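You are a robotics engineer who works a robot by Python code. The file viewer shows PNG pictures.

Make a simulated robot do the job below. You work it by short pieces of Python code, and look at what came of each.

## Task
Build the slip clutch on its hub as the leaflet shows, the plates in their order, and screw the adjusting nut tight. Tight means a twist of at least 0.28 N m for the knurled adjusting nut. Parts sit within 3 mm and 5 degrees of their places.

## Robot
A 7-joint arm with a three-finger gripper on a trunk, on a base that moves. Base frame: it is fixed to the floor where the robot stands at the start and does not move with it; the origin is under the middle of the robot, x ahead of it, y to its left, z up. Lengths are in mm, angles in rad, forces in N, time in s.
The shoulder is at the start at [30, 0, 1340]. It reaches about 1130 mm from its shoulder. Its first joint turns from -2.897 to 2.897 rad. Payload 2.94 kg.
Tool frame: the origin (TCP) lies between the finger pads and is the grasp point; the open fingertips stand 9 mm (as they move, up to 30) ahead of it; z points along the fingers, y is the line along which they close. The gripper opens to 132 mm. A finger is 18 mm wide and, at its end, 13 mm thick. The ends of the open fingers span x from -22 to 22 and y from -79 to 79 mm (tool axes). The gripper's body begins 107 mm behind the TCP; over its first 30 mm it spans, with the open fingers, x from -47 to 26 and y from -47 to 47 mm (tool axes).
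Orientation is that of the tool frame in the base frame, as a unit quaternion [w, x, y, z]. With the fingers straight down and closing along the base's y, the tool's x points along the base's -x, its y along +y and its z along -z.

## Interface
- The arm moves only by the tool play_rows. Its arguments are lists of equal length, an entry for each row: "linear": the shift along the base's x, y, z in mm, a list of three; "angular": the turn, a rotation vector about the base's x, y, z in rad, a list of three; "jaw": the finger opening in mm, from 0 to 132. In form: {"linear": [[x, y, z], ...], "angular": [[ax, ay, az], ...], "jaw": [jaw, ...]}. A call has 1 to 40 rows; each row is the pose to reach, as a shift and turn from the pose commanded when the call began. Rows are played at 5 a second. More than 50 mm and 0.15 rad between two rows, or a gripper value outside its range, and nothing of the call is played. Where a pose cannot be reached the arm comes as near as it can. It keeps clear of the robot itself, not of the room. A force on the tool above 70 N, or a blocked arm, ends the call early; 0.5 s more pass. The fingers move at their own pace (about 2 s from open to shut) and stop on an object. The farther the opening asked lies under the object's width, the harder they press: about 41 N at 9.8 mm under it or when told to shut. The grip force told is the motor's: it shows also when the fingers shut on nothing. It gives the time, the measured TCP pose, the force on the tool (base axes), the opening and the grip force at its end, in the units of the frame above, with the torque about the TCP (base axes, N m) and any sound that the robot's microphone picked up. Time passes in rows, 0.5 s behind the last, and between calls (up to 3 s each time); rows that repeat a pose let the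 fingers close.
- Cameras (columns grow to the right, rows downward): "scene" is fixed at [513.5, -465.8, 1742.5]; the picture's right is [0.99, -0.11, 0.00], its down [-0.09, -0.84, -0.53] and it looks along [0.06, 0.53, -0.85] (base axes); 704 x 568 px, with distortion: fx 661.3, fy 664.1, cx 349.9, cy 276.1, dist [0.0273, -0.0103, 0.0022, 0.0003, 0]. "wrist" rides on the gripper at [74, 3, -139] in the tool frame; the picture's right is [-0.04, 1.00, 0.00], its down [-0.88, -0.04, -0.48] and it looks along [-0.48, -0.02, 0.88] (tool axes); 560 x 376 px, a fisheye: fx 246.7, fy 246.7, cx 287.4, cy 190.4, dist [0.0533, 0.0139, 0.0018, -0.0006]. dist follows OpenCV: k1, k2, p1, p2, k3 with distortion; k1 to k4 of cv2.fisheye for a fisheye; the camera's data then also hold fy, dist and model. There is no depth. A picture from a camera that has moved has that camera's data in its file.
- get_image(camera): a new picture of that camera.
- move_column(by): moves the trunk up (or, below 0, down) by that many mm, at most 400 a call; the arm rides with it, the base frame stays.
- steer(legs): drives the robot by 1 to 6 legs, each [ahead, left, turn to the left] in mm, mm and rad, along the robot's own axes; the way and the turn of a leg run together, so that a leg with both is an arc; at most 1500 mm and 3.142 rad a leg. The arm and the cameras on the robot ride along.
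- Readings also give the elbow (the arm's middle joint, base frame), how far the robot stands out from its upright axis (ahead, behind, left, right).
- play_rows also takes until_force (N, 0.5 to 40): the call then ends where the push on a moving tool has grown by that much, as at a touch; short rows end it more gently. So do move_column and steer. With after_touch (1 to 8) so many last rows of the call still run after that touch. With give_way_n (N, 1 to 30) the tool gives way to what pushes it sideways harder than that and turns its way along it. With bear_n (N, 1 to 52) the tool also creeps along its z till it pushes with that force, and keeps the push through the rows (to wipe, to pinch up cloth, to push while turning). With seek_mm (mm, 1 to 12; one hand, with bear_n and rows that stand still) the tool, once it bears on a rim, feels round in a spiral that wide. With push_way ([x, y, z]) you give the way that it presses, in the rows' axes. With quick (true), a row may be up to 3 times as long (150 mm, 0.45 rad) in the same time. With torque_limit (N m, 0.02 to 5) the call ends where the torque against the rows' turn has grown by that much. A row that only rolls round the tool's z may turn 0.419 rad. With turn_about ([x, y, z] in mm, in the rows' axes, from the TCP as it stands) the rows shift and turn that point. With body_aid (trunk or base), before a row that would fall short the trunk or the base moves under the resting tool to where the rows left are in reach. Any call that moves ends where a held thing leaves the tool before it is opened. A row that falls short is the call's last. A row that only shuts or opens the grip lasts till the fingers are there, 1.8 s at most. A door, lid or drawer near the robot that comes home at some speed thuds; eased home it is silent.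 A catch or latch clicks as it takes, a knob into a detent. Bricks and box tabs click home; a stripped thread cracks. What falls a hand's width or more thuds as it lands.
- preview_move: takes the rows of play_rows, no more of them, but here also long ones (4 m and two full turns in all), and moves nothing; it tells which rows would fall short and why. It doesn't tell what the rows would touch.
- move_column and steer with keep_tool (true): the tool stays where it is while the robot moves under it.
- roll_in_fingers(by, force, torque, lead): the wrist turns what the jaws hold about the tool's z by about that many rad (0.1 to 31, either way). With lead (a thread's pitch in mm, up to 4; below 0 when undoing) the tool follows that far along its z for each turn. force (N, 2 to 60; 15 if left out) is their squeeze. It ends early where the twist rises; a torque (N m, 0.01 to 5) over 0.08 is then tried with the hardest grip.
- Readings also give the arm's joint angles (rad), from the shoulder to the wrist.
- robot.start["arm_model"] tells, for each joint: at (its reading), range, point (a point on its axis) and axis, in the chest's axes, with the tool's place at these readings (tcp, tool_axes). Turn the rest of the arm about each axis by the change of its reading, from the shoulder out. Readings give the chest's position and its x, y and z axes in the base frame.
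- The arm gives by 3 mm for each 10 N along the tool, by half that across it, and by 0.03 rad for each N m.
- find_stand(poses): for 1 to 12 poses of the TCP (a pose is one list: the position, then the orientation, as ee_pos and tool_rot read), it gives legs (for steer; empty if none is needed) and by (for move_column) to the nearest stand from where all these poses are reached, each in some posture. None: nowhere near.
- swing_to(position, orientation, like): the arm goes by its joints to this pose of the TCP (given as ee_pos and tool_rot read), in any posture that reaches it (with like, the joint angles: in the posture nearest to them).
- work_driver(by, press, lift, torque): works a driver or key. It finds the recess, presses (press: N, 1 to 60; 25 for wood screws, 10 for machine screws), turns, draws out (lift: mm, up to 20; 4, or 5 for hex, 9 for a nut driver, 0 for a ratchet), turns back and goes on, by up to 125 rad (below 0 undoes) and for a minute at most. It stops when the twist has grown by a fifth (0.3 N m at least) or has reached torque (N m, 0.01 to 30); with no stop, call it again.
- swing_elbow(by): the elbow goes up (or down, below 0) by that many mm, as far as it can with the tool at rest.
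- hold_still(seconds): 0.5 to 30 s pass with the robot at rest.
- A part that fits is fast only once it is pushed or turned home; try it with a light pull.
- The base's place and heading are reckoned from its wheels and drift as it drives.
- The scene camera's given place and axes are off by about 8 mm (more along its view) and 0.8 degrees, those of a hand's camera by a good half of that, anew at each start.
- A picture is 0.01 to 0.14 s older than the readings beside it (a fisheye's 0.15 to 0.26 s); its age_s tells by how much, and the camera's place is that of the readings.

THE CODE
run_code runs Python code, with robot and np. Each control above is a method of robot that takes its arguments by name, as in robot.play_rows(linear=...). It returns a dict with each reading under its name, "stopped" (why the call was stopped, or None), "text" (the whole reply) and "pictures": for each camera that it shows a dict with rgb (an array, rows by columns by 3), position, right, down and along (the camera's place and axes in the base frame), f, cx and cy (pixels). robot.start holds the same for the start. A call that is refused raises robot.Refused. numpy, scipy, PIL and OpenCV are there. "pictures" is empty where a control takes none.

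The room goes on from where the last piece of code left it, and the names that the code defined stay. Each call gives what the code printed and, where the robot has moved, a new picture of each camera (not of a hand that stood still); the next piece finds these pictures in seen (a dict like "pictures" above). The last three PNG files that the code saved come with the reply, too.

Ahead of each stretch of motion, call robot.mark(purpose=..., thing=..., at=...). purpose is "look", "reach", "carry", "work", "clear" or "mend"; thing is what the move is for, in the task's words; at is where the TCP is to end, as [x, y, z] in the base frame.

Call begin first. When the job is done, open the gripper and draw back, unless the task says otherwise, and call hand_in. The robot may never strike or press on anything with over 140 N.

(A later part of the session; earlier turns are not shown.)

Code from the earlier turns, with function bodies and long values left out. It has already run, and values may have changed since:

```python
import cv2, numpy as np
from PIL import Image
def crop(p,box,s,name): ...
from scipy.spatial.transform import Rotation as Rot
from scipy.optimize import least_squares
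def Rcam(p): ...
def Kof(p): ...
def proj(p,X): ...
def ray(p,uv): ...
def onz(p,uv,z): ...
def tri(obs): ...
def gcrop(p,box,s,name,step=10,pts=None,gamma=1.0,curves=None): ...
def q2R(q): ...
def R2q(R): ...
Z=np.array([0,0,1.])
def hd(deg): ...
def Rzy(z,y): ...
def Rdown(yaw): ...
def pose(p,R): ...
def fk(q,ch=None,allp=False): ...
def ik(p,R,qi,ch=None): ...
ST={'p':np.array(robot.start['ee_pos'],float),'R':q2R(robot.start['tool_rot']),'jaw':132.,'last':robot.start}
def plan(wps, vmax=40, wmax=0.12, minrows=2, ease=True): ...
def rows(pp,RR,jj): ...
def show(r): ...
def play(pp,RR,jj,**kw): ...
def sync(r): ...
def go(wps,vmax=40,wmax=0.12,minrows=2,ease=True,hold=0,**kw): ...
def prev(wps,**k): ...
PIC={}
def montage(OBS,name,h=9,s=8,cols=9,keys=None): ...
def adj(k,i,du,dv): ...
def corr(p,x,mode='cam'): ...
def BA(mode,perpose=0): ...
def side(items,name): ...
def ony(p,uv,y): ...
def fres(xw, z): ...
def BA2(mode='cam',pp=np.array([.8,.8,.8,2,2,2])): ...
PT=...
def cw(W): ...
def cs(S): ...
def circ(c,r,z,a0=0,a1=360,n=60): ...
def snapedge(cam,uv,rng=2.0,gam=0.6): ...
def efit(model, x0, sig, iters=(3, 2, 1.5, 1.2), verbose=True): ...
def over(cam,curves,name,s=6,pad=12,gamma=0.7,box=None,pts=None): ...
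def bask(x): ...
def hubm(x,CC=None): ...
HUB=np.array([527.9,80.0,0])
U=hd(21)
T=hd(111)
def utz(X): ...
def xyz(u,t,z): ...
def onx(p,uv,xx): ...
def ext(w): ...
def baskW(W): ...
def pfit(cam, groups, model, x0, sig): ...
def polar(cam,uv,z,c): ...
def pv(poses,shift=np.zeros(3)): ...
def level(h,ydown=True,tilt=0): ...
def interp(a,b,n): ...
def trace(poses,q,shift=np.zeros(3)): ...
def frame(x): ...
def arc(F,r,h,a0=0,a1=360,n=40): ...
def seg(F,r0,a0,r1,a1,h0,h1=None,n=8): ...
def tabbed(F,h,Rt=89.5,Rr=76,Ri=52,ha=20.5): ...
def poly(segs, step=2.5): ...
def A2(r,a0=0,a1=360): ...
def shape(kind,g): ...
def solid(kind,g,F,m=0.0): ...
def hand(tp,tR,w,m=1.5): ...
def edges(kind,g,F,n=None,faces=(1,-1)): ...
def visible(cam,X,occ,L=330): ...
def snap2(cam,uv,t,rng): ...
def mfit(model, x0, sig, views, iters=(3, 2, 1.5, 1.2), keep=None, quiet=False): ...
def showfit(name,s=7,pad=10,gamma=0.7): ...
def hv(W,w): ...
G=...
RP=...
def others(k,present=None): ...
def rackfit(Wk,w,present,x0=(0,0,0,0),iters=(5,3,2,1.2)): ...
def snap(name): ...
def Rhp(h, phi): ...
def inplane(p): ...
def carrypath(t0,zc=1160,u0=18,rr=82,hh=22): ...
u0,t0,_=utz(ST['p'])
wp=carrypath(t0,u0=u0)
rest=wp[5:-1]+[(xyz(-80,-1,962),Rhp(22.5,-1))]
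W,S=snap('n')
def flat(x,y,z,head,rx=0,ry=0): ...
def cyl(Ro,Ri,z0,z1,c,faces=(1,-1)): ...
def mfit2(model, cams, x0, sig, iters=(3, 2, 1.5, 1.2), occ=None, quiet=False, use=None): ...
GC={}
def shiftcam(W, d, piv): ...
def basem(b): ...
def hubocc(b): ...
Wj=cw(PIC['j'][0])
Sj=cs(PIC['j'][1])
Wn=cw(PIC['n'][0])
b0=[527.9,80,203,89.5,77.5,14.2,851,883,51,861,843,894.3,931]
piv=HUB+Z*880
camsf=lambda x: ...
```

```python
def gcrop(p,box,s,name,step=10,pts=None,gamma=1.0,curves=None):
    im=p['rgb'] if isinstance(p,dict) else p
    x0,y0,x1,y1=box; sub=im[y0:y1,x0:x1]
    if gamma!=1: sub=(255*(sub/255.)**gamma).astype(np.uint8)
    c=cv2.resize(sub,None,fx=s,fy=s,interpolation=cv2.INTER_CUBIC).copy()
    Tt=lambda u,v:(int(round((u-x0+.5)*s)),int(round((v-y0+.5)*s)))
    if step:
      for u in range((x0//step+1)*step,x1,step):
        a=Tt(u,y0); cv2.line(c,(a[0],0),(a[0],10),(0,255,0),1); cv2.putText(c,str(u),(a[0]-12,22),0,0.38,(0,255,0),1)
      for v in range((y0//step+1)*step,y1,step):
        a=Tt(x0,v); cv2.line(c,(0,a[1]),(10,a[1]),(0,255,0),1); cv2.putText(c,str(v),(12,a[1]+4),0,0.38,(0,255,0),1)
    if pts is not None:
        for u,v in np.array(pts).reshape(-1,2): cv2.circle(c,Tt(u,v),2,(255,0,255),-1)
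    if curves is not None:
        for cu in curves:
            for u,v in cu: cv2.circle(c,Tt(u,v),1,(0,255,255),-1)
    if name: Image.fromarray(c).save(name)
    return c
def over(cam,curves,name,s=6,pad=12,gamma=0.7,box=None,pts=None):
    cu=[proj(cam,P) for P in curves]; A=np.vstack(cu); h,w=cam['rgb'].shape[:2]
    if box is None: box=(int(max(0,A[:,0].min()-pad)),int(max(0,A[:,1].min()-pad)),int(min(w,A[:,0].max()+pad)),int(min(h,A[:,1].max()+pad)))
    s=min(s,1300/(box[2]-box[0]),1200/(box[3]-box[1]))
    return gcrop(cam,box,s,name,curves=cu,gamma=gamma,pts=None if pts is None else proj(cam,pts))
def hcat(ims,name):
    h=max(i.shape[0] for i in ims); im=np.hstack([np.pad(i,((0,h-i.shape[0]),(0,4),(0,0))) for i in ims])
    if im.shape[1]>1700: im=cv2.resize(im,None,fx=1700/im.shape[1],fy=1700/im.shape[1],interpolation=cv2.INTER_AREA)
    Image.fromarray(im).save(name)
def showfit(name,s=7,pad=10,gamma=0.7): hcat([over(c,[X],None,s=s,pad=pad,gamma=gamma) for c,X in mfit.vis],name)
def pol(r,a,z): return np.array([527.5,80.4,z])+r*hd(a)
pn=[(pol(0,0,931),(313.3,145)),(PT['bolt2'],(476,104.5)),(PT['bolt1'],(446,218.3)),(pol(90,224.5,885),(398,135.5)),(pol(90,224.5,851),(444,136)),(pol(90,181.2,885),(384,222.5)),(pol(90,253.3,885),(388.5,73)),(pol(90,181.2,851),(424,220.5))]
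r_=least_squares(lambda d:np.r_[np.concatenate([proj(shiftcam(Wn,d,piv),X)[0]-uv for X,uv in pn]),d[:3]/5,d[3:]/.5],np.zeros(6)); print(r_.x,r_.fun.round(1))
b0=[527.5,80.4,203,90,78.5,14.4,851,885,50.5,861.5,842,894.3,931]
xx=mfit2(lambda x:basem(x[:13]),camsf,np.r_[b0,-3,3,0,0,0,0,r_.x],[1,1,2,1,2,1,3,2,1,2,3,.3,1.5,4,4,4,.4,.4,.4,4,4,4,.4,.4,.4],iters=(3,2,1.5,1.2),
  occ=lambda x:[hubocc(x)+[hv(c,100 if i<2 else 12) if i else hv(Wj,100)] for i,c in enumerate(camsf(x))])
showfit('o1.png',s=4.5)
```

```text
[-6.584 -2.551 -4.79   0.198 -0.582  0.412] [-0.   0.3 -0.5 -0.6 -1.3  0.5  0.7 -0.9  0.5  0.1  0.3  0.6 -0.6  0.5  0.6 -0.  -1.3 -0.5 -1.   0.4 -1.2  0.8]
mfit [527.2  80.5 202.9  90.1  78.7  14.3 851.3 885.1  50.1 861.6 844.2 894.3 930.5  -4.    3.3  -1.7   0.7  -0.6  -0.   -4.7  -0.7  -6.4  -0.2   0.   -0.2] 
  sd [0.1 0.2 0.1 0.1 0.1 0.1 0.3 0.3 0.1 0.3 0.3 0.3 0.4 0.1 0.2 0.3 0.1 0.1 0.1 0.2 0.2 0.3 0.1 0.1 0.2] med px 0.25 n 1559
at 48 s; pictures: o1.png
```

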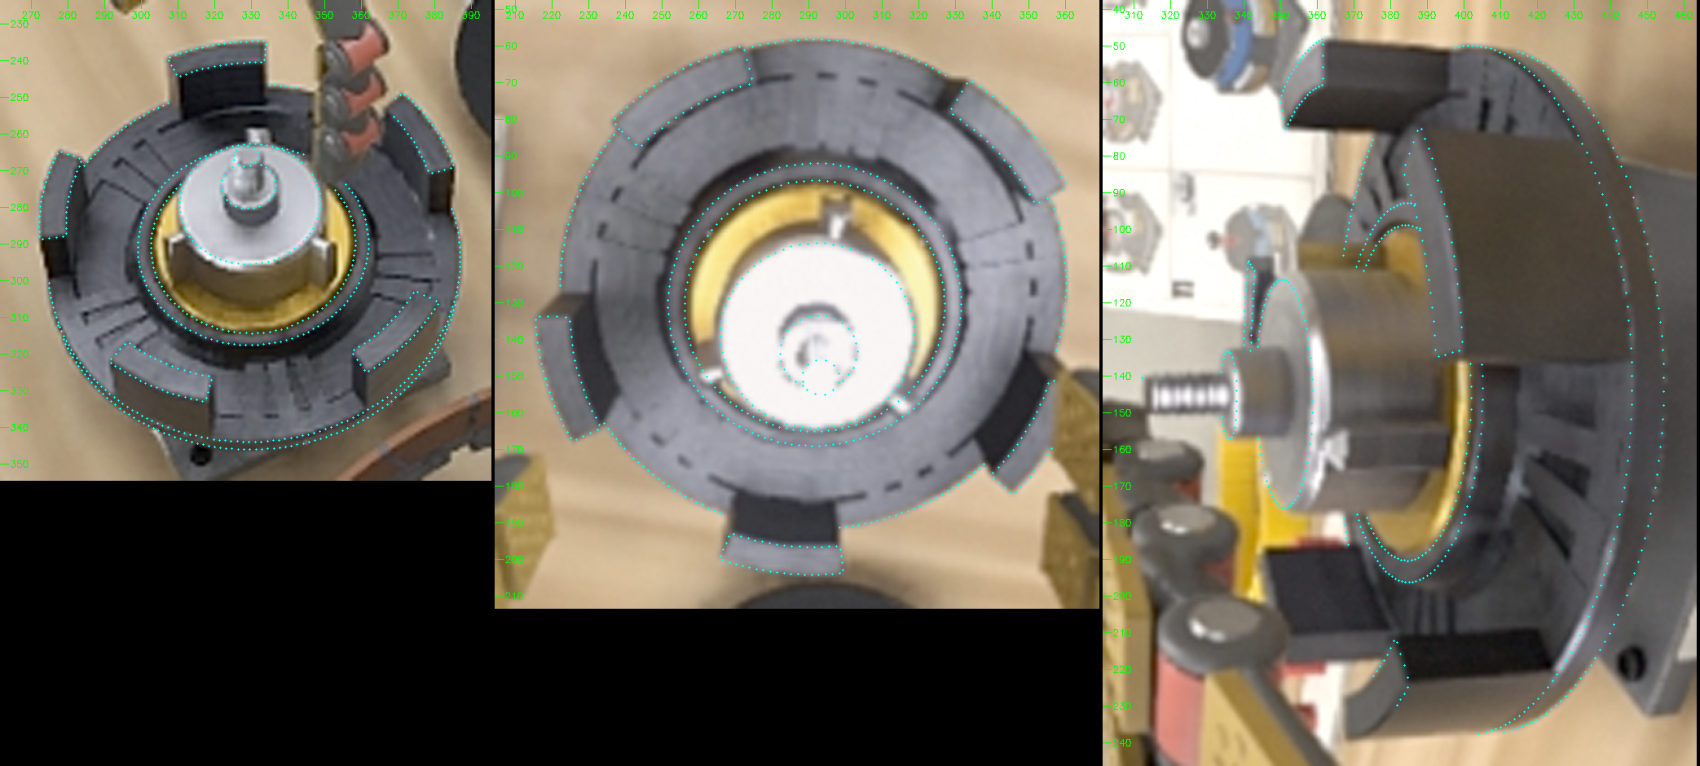

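```python
B=xx[:13].copy(); DW=xx[19:25].copy(); CEN=B[:2].copy()
STACK=[]   # plates already placed: (kind,g,F,faces)
def heldF(W,h):
    # h: plate centre in tool axes (3), spin about tool y, tilt about tool x, roll about tool z (deg)
    R0_=np.c_[[0,0,-1.],[1.,0,0],[0,-1.,0]]   # plate x toward the hand, normal up (-y tool)
    if np.linalg.det(R0_)<0: R0_[:,1]*=-1
    Rl=Rot.from_rotvec(np.radians([h[4],0,h[5]])).as_matrix()@R0_@Rot.from_euler('z',h[3],degrees=True).as_matrix()
    return W['tp']+W['tR']@np.array(h[:3]),W['tR']@Rl
def report(F):
    n=F[1][:,2]; e=F[1][:,0]; c=F[0]-np.r_[CEN,0]
    print('plate u,t,z',round(c@U,1),round(c@T,1),round(c[2],1),'heading',round(np.degrees(np.arctan2(e[1],e[0]))%360,1),'far side down by',round(np.degrees(n@U),2),'left side down by',round(np.degrees(n@T),2))
def levelfit(name,k,h0,hs=(1.5,1,1.5,1,1,.5),iters=(3,2,1.5,1.2),free_head=0.3):
    global DW
    W=cw(PIC[name][0]);S=cs(PIC[name][1]); w=PIC[name][0]['w']
    def cams(x): return [S,shiftcam(W,x[:6],piv)]
    def model(x):
        b=B.copy(); b[2]=x[12]
        return basem(b)+STACK+[(G[k][0],G[k][1],heldF(cams(x)[1],x[6:12]))]
    x=mfit2(model,cams,np.r_[DW,h0,B[2]],np.r_[2,2,2,.3,.3,.3,hs,free_head],iters=iters,occ=lambda x:[hubocc(B)+[hv(cams(x)[1],w)]]*2)
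    DW=x[:6].copy(); F=model(x)[-1][2]; report(F); Wc=cams(x)[1]; print('tool (world) u,t,z',((Wc['tp']-np.r_[CEN,0])@np.c_[U,T,Z]).round(1)); return x[6:12],F,Wc
hb,F,Wc=levelfit('n','brass',[-1,0.3,81.8,0,0,0]); showfit('o1.png',s=5)
```

```text
mfit [ -4.8  -0.8  -6.4  -0.2   0.1  -0.2  -0.3   0.6  82.1  -0.2  -1.2   0.2 203. ] 
  sd [0.1 0.1 0.1 0.1 0.  0.2 0.1 0.1 0.1 0.2 0.  0.1 0.1] med px 0.24 n 1548
plate u,t,z -4.1 4.4 953.9 heading 202.1 far side down by 1.48 left side down by 0.27
tool (world) u,t,z [-86.1   2.2 954.9]
at 48 s; pictures: o1.png
```

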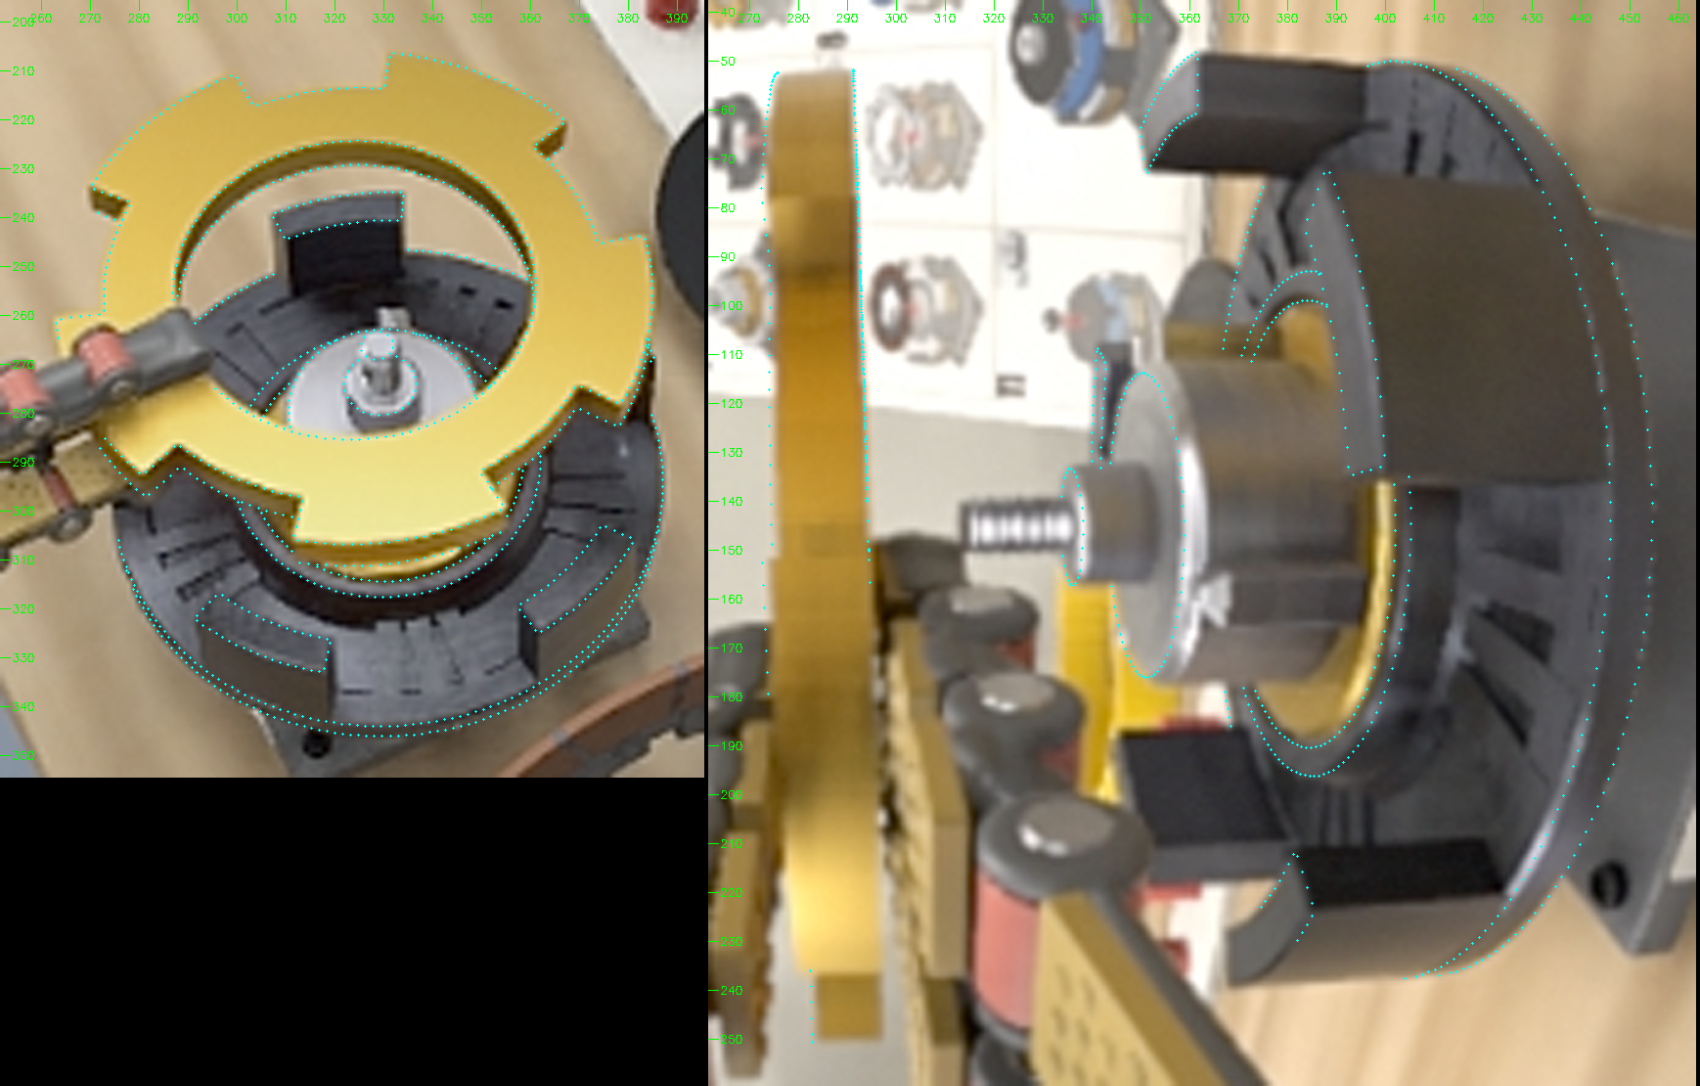

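```python
def wantF(z,head,tilt,du=0,dt=0):
    R=Rot.from_rotvec(np.radians(tilt)*hd(head-90)).as_matrix()@Rot.from_euler('z',head,degrees=True).as_matrix()
    return np.r_[CEN,z]+du*U+dt*T,R
def toolfor(F,Wc,Fw):
    # commanded pose that takes the held part from F to Fw
    dR=Fw[1]@F[1].T; tp=Fw[0]+dR@(Wc['tp']-F[0]); return ST['p']+(tp-Wc['tp']),dR@ST['R']
report(wantF(906,202.9,6))
p1,R1=toolfor(F,Wc,wantF(935,202.9,3)); p2,R2=toolfor(F,Wc,wantF(906,202.9,6))
r=go([(p1,R1,0),(p2,R2,0)],vmax=14,hold=1)
snap('o'); hb,F,Wc=levelfit('o','brass',hb); showfit('o1.png',s=5)
```

```text
plate u,t,z 0.0 0.0 906.0 heading 202.9 far side down by 5.99 left side down by 0.2
t 49.8 pos [459.7, 46.2, 923.0] F [0.1, 0.0, -11.0] T [-0.33, 0.75, 0.0] w 12.1 g 40.8 stop None
   q [0.431, 0.651, 1.363, 1.257, -0.833, -1.59, -1.665] cmd-meas [ 0.   0.6 -2.5] [ 0.26 -0.59 -0.  ]
   > joints allow a turn about the tool's z of: [4.712, -1.396]
mfit [ -7.   -1.3  -8.2  -0.4   0.8  -0.1  -0.4   1.5  82.6  -0.   -1.3  -0.1 203. ] 
  sd [0.2 0.1 0.1 0.1 0.1 0.2 0.1 0.1 0.2 0.2 0.1 0.1 0.1] med px 0.26 n 1146
plate u,t,z -0.3 -1.4 906.6 heading 203.0 far side down by 6.33 left side down by 0.18
tool (world) u,t,z [-82.4  -4.7 915.3]
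at 50 s; pictures: scene, wrist, o1.png
```

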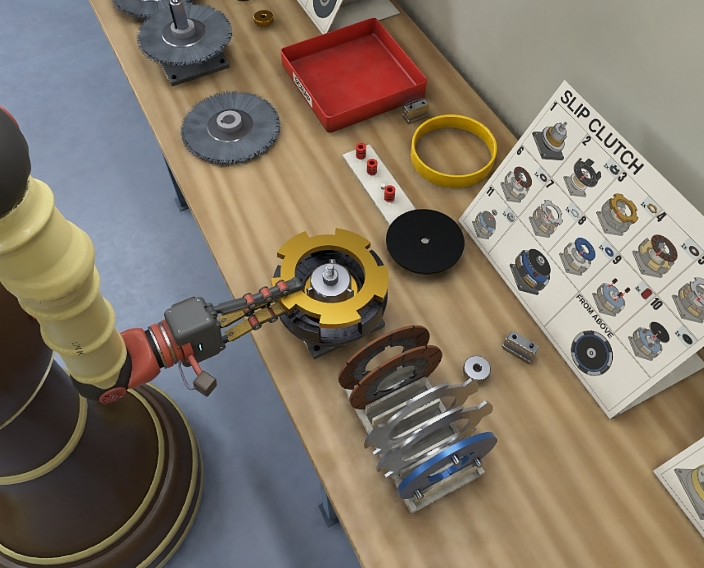

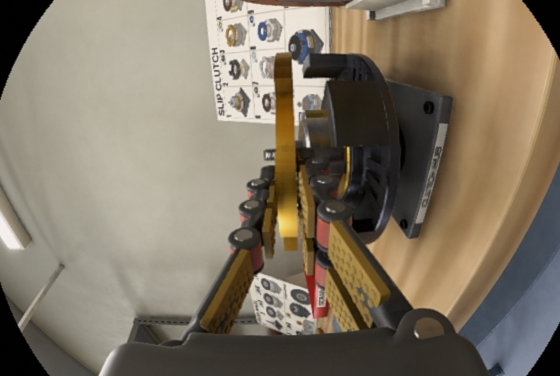

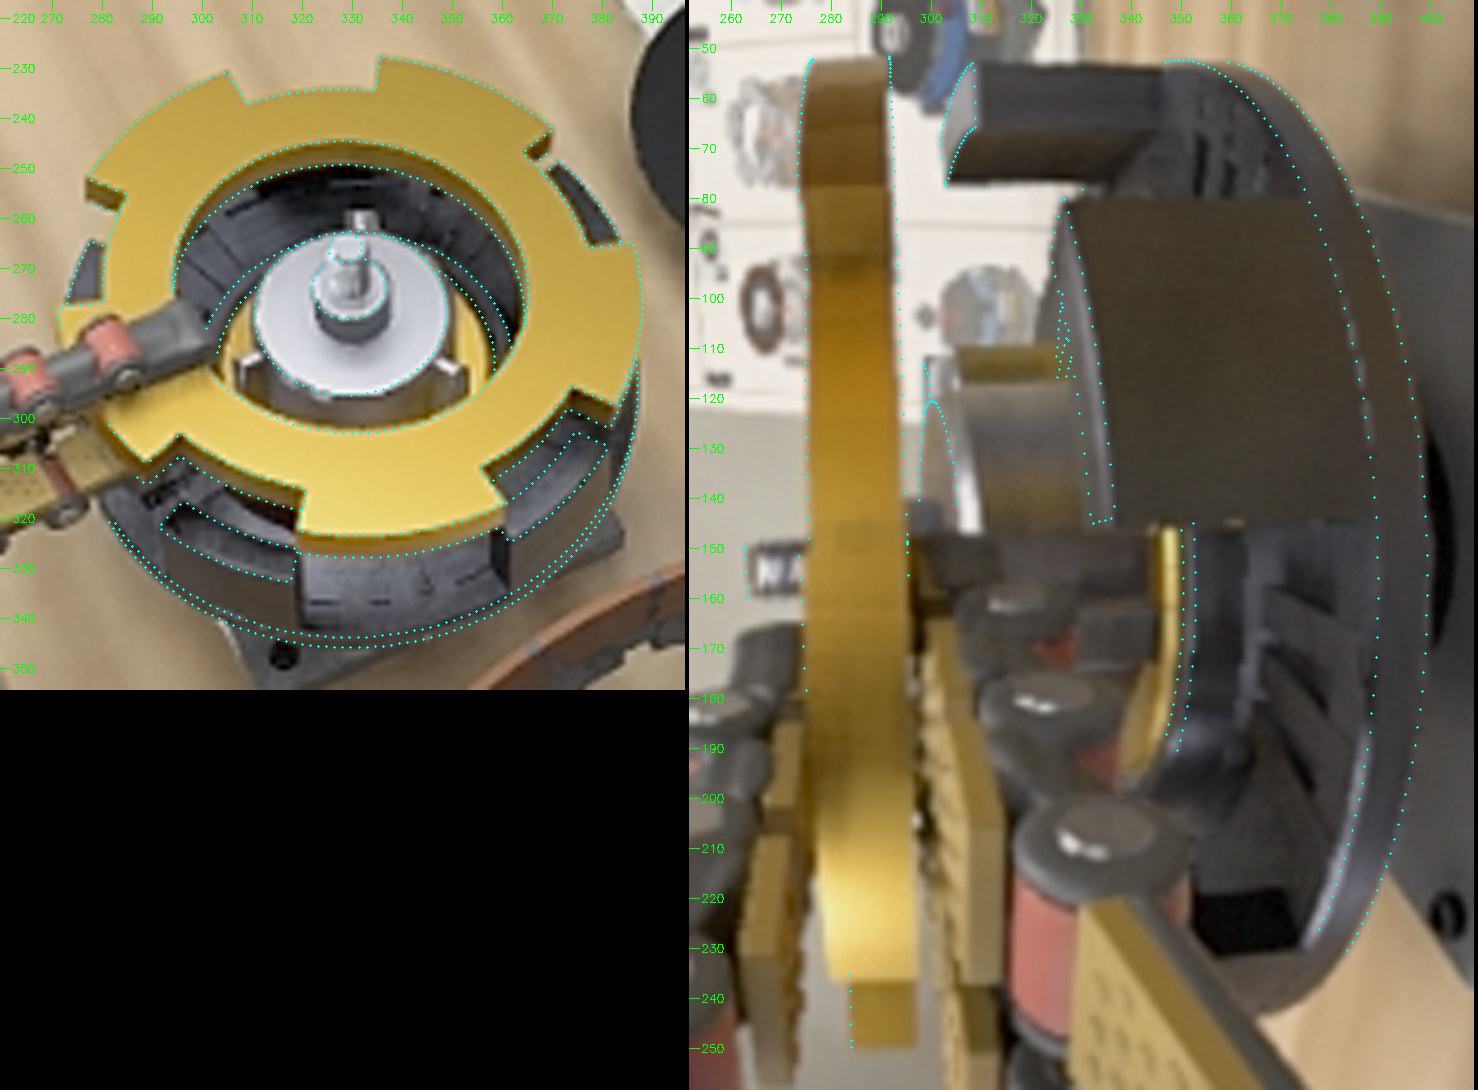

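```python
p1=ST['p']+0.3*U+1.2*T
r=go([(p1-Z*4,None,0),(p1-Z*35.5,None,0)],vmax=5,until_force=5)
snap('p'); hb,F,Wc=levelfit('p','brass',hb); showfit('o1.png',s=5)
```

```text
t 52.1 pos [458.5, 48.5, 887.0] F [0.0, 0.1, -9.0] T [-0.29, 0.72, 0.04] w 12.1 g 41.5 stop None
   q [0.426, 0.771, 1.354, 1.154, -0.829, -1.604, -1.67] cmd-meas [ 1.1 -0.5 -2. ] [-0.08 -0.37  0.05]
   > joints allow a turn about the tool's z of: [4.712, -1.396]
mfit [ -6.   -0.9  -7.6  -0.5   0.5  -0.1  -0.3   0.9  81.8  -0.3  -1.    0.2 203.1] 
  sd [0.3 0.1 0.1 0.1 0.  0.3 0.1 0.1 0.3 0.3 0.1 0.1 0.1] med px 0.25 n 1119
plate u,t,z -0.5 -0.3 872.4 heading 202.9 far side down by 5.33 left side down by -0.09
tool (world) u,t,z [-81.9  -3.7 879.5]
at 52 s; pictures: scene, wrist, o1.png
```

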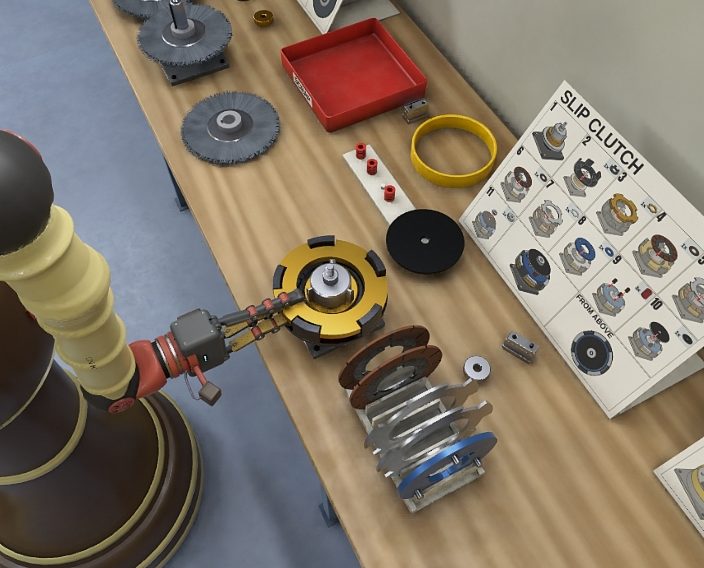

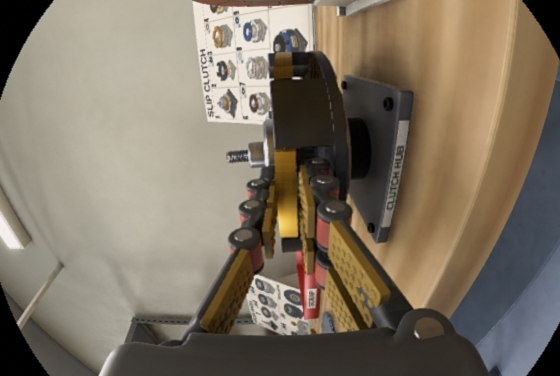

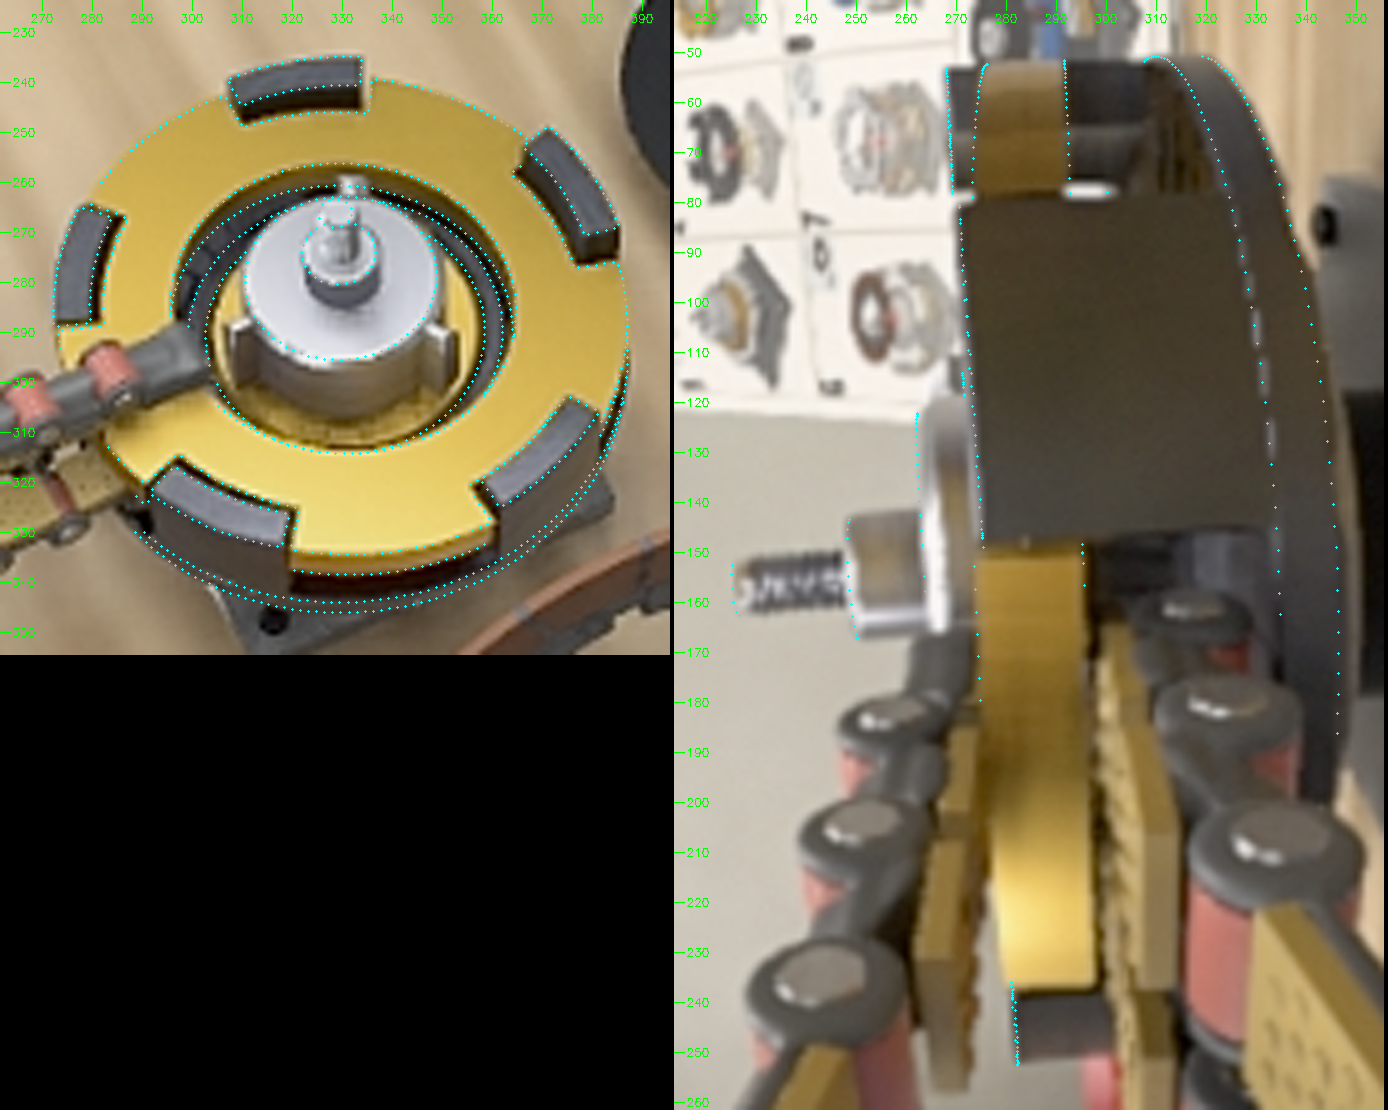

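```python
robot.mark(purpose='clear',thing='brass backing plate',at=[float(v) for v in ST['p']-55*hd(22.9)])
p=ST['p'].copy(); R=ST['R']; b=-hd(22.9)
pp=[p+Z*2,p+Z*3,p+Z*3,p+Z*3+b*5,p+Z*3+b*11,p+Z*2.5+b*17,p+Z*1+b*23,p+Z*0+b*29,p-Z*.5+b*35,p-Z*.5+b*41,p+b*48,p+b*55]
r=play(pp,[R]*len(pp),[19]*len(pp))
W,S=snap('q'); hcat([gcrop(S,(250,220,400,360),6,None,gamma=.7),gcrop(W,(215,50,375,250),4.5,None,gamma=.7)],'o1.png')
```

```text
t 54.9 pos [407.9, 27.8, 887.5] F [-0.5, -0.5, 0.5] T [-0.01, -0.01, -0.01] w 18.9 g 0.0 stop None
   q [0.572, 0.756, 1.401, 1.187, -0.976, -1.621, -1.733] cmd-meas [ 1.  -1.2 -2.5] [-0.08 -0.37  0.05]
   > joints allow a turn about the tool's z of: [4.887, -1.222]
at 55 s; pictures: scene, wrist, o1.png
```

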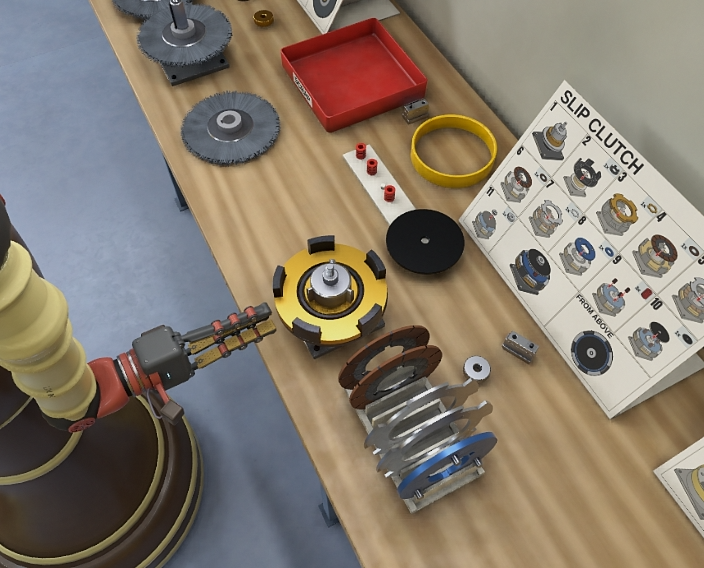

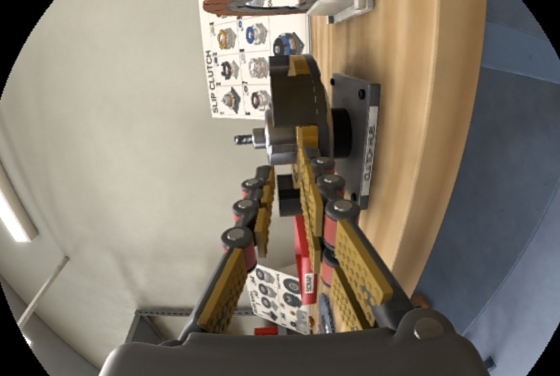

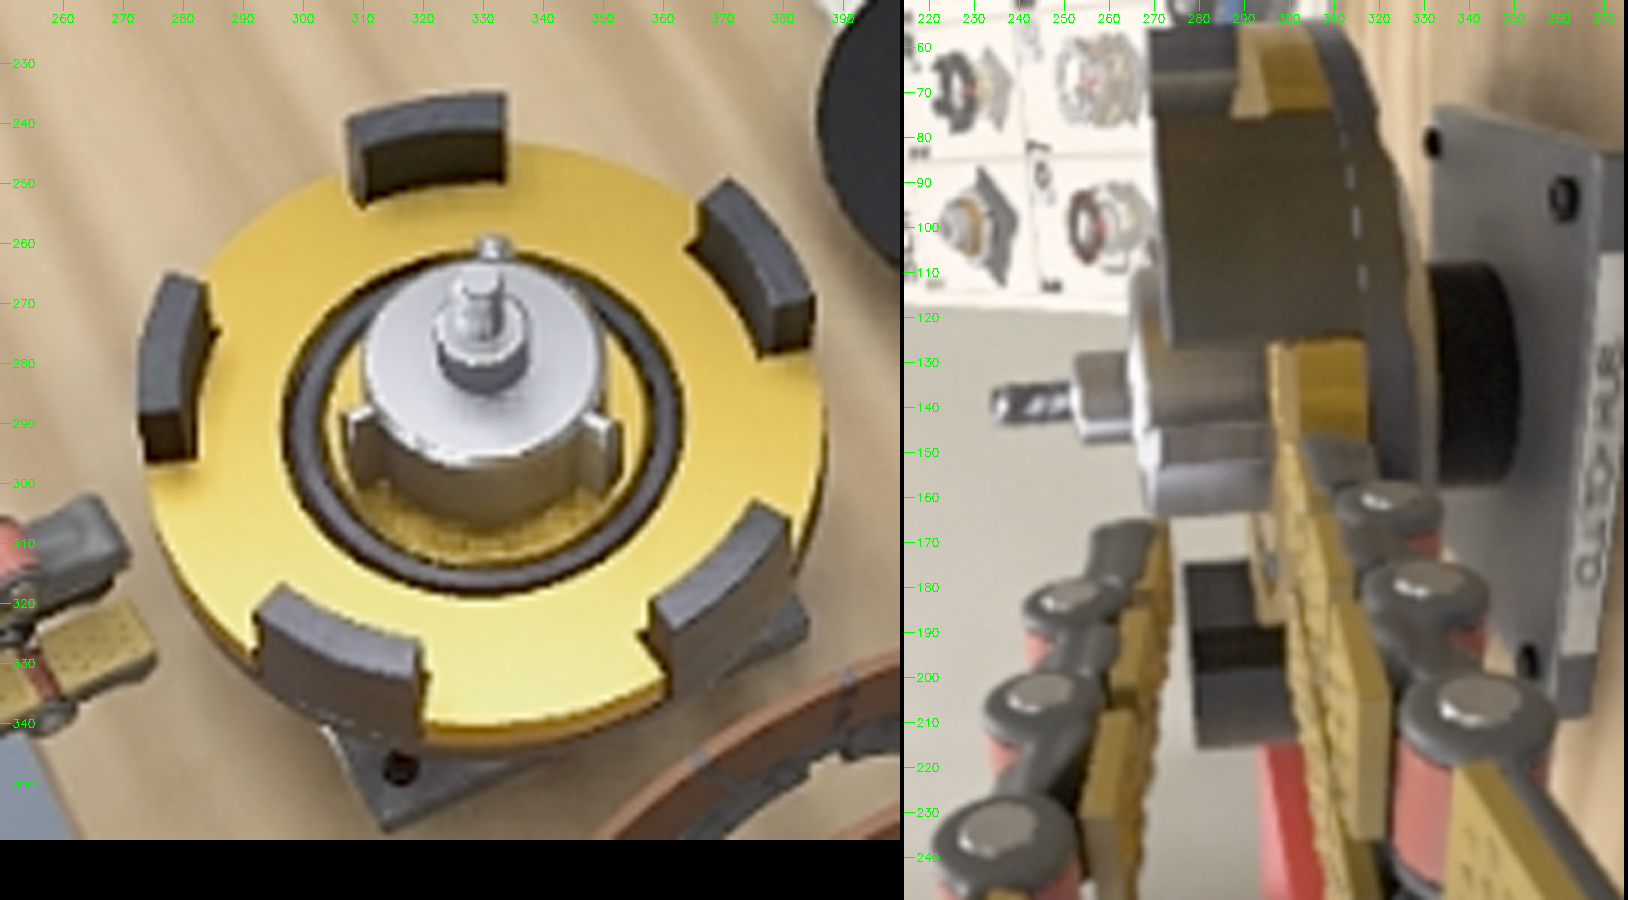

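```python
def restfit(name,k,z0,head,free_head=0.7,iters=(3,2,1.5,1.2)):
    global DW
    W=cw(PIC[name][0]);S=cs(PIC[name][1]); w=PIC[name][0]['w']
    def cams(x): return [S,shiftcam(W,x[:6],piv)]
    def model(x):
        b=B.copy(); b[2]=x[12]
        return basem(b)+STACK+[(G[k][0],G[k][1],flat(CEN[0]+x[6],CEN[1]+x[7],x[8],x[9],x[10],x[11]))]
    x=mfit2(model,cams,np.r_[DW,0,0,z0,head,0,0,B[2]],np.r_[2,2,2,.3,.3,.3,3,3,1.5,2,1,1,free_head],iters=iters,occ=lambda x:[hubocc(B)+[hv(cams(x)[1],w)]]*2)
    m=model(x)[-1]; report(m[2]); B[2]=x[12]; return m
m=restfit('q','brass',857.5,203); showfit('o1.png',s=5)
STACK.append(m)
# notch angles from the close views g,h
for k in ('fr1','fr2'):
  for nm,w in (('g',102),('h',102),('l',12)):
    Wv=cw(PIC[nm][0]); pres=[j for j in RP if j!=k]
    def model(x): return [(G[k][0],[75.2,x[7],x[8],x[9],3.9],frame(np.r_[x[:3],RP[k][3:5],x[3]]))]
    if nm=='h' and k=='fr2': continue
    oc=[solid(*G[j],frame(RP[j]+np.r_[2,0,1,0,0,0]),m=.5) for j in pres]+[hv(Wv,w)]
    print(k,nm,end=' ');x=mfit2(model,lambda x:[Wv],np.r_[RP[k][:3]+[2,0,1],-5,0,0,0,33,41,5],[4,4,4,3,1,1,1,.5,1,1],iters=(4,3,2,1.2),occ=lambda x:[oc+[lambda X:X[...,2]<845]])
    if k=='fr1' and nm=='h': showfit('o2.png',s=6)
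    if k=='fr2' and nm=='l': showfit('o3.png',s=7)
```

```text
mfit [ -7.1   0.4  -8.2  -0.3   0.2   0.3  -0.9  -0.6 857.6 203.3  -0.1  -0.1 203. ] 
  sd [0.4 0.2 0.1 0.1 0.1 0.3 0.1 0.1 0.1 0.1 0.1 0.1 0.1] med px 0.27 n 1293
plate u,t,z -1.0 -0.3 857.6 heading 203.3 far side down by -0.07 left side down by 0.1
fr1 g mfit [  16.6 -147.7  878.6   -5.8    0.    -0.    -0.    32.9   39.9    5.5] 
  sd [0.1 0.1 0.1 0.4 1.  1.  1.  0.1 0.2 0.2] med px 0.2 n 276
fr1 h mfit [  17.9 -149.5  878.4   -5.7   -0.    -0.     0.    32.8   40.8    5.5] 
  sd [0.1 0.1 0.1 0.3 1.  1.  1.  0.1 0.2 0.2] med px 0.24 n 230
fr1 l mfit [  18.9 -148.1  877.3   -6.1   -0.     0.    -0.    33.1   41.2    6. ] 
  sd [0.1 0.1 0.3 0.6 1.  1.  1.  0.1 0.4 0.4] med px 0.16 n 246
fr2 g mfit [  16.5 -182.4  879.1   -5.2    0.    -0.     0.    32.1   41.4    5.7] 
  sd [0.1 0.2 0.2 1.  1.  1.  1.  0.3 0.5 0.7] med px 0.16 n 174
fr2 l mfit [  19.2 -183.4  878.6   -6.5    0.     0.    -0.    33.3   39.9    5.2] 
  sd [0.1 0.2 1.5 1.6 1.  1.  1.  0.4 0.7 0.8] med px 0.1 n 135
at 55 s; pictures: o1.png, o2.png, o3.png
```

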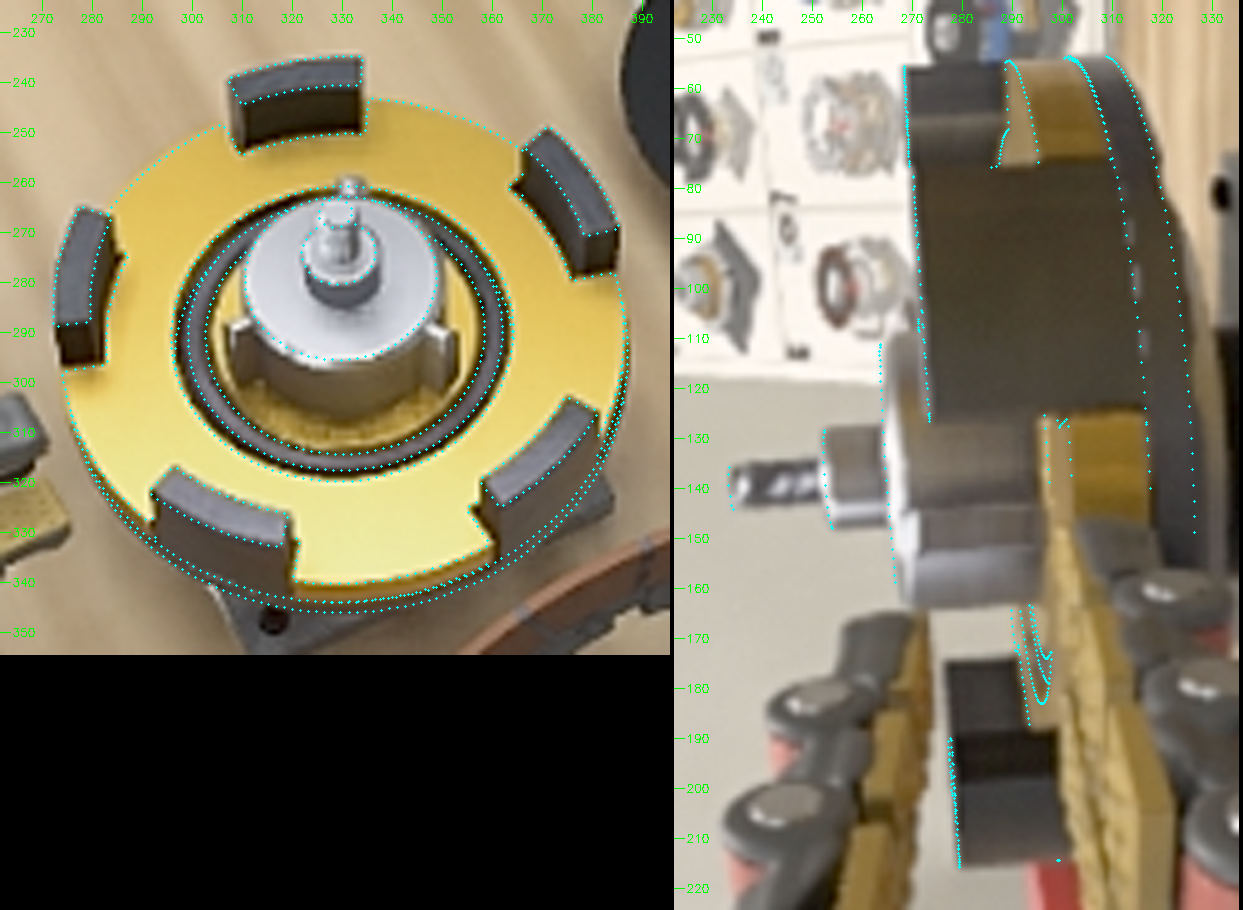

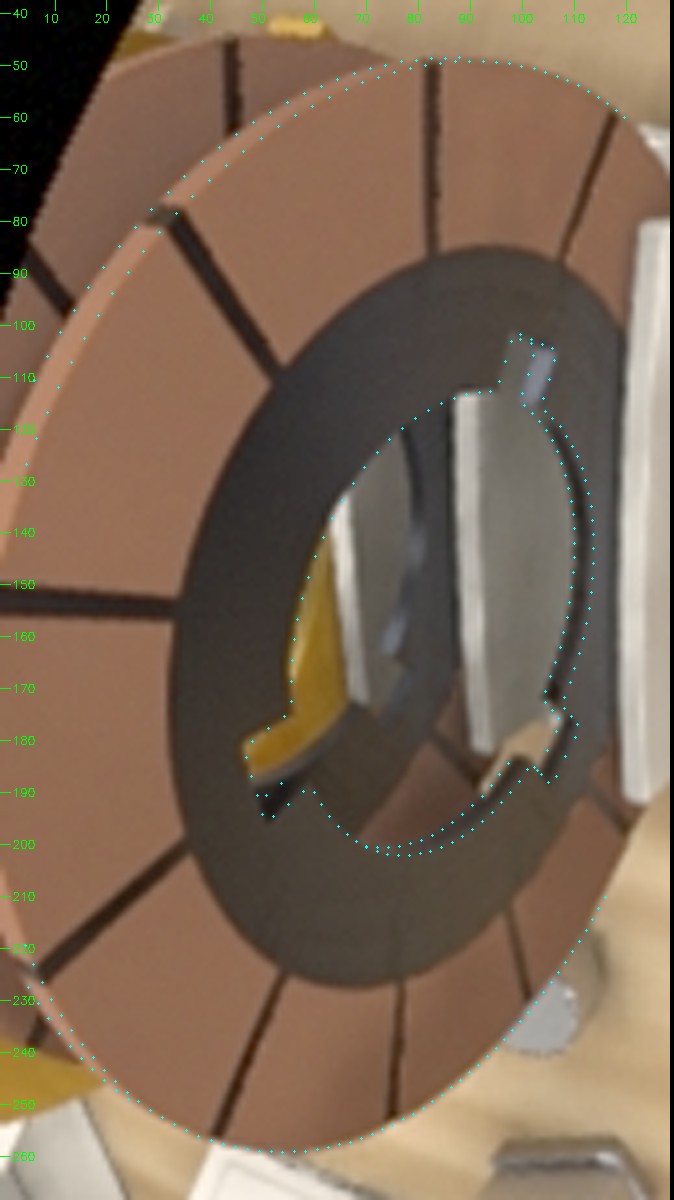

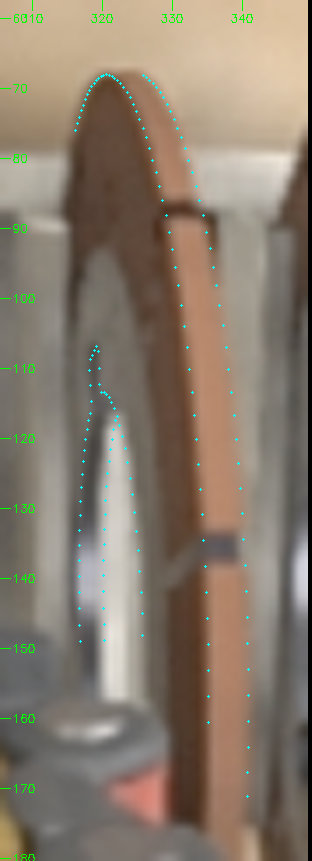

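```python
Wn2=shiftcam(cw(PIC['n'][0]),xx[19:25],piv)
def oncyl(cam,uv,R):
    d=ray(cam,uv)[0];o=cam['position']-np.r_[CEN,0];a=d[:2]@d[:2];b=o[:2]@d[:2];c=o[:2]@o[:2]-R*R;t=(-b-np.sqrt(b*b-a*c))/a;P=o+t*d;return round(np.degrees(np.arctan2(P[1],P[0]))%360,1),round(P[2],1)
def miss(cam,uv):
    d=ray(cam,uv)[0];o=cam['position']-np.r_[CEN,0];return round(float(np.cross(d[:2],o[:2])/np.linalg.norm(d[:2])),1)
print('hub R',miss(Wn2,(372,110.8)),miss(Wn2,(370,177)))
gcrop(Wn2,(340,95,410,190),12,'o1.png',step=5,gamma=.6,curves=[proj(Wn2,np.array([np.r_[CEN,z]+39.7*hd(201.5)+s*hd(291.5) for z in np.arange(864,890,2) for s in(-4,4)]+[np.r_[CEN,893]+r_*hd(201.5) for r_ in range(32,40)]+[np.r_[CEN,z]+39.7*hd(321.5)+s*hd(51.5) for z in np.arange(864,890,2) for s in(-4,4)]))])
Sq=cs(PIC['q'][1]); Wjj=shiftcam(Wj,xx[13:19],piv)
rid=np.array([np.r_[CEN,893]+r_*hd(201.5+120*k) for r_ in np.arange(32,40.1,2) for k in range(3)])
hcat([over(c,[rid],None,s=14,pad=6) for c in (Sq,Wjj)],'o2.png')
```

```text
hub R -32.7 31.1
at 55 s; pictures: o1.png, o2.png
```

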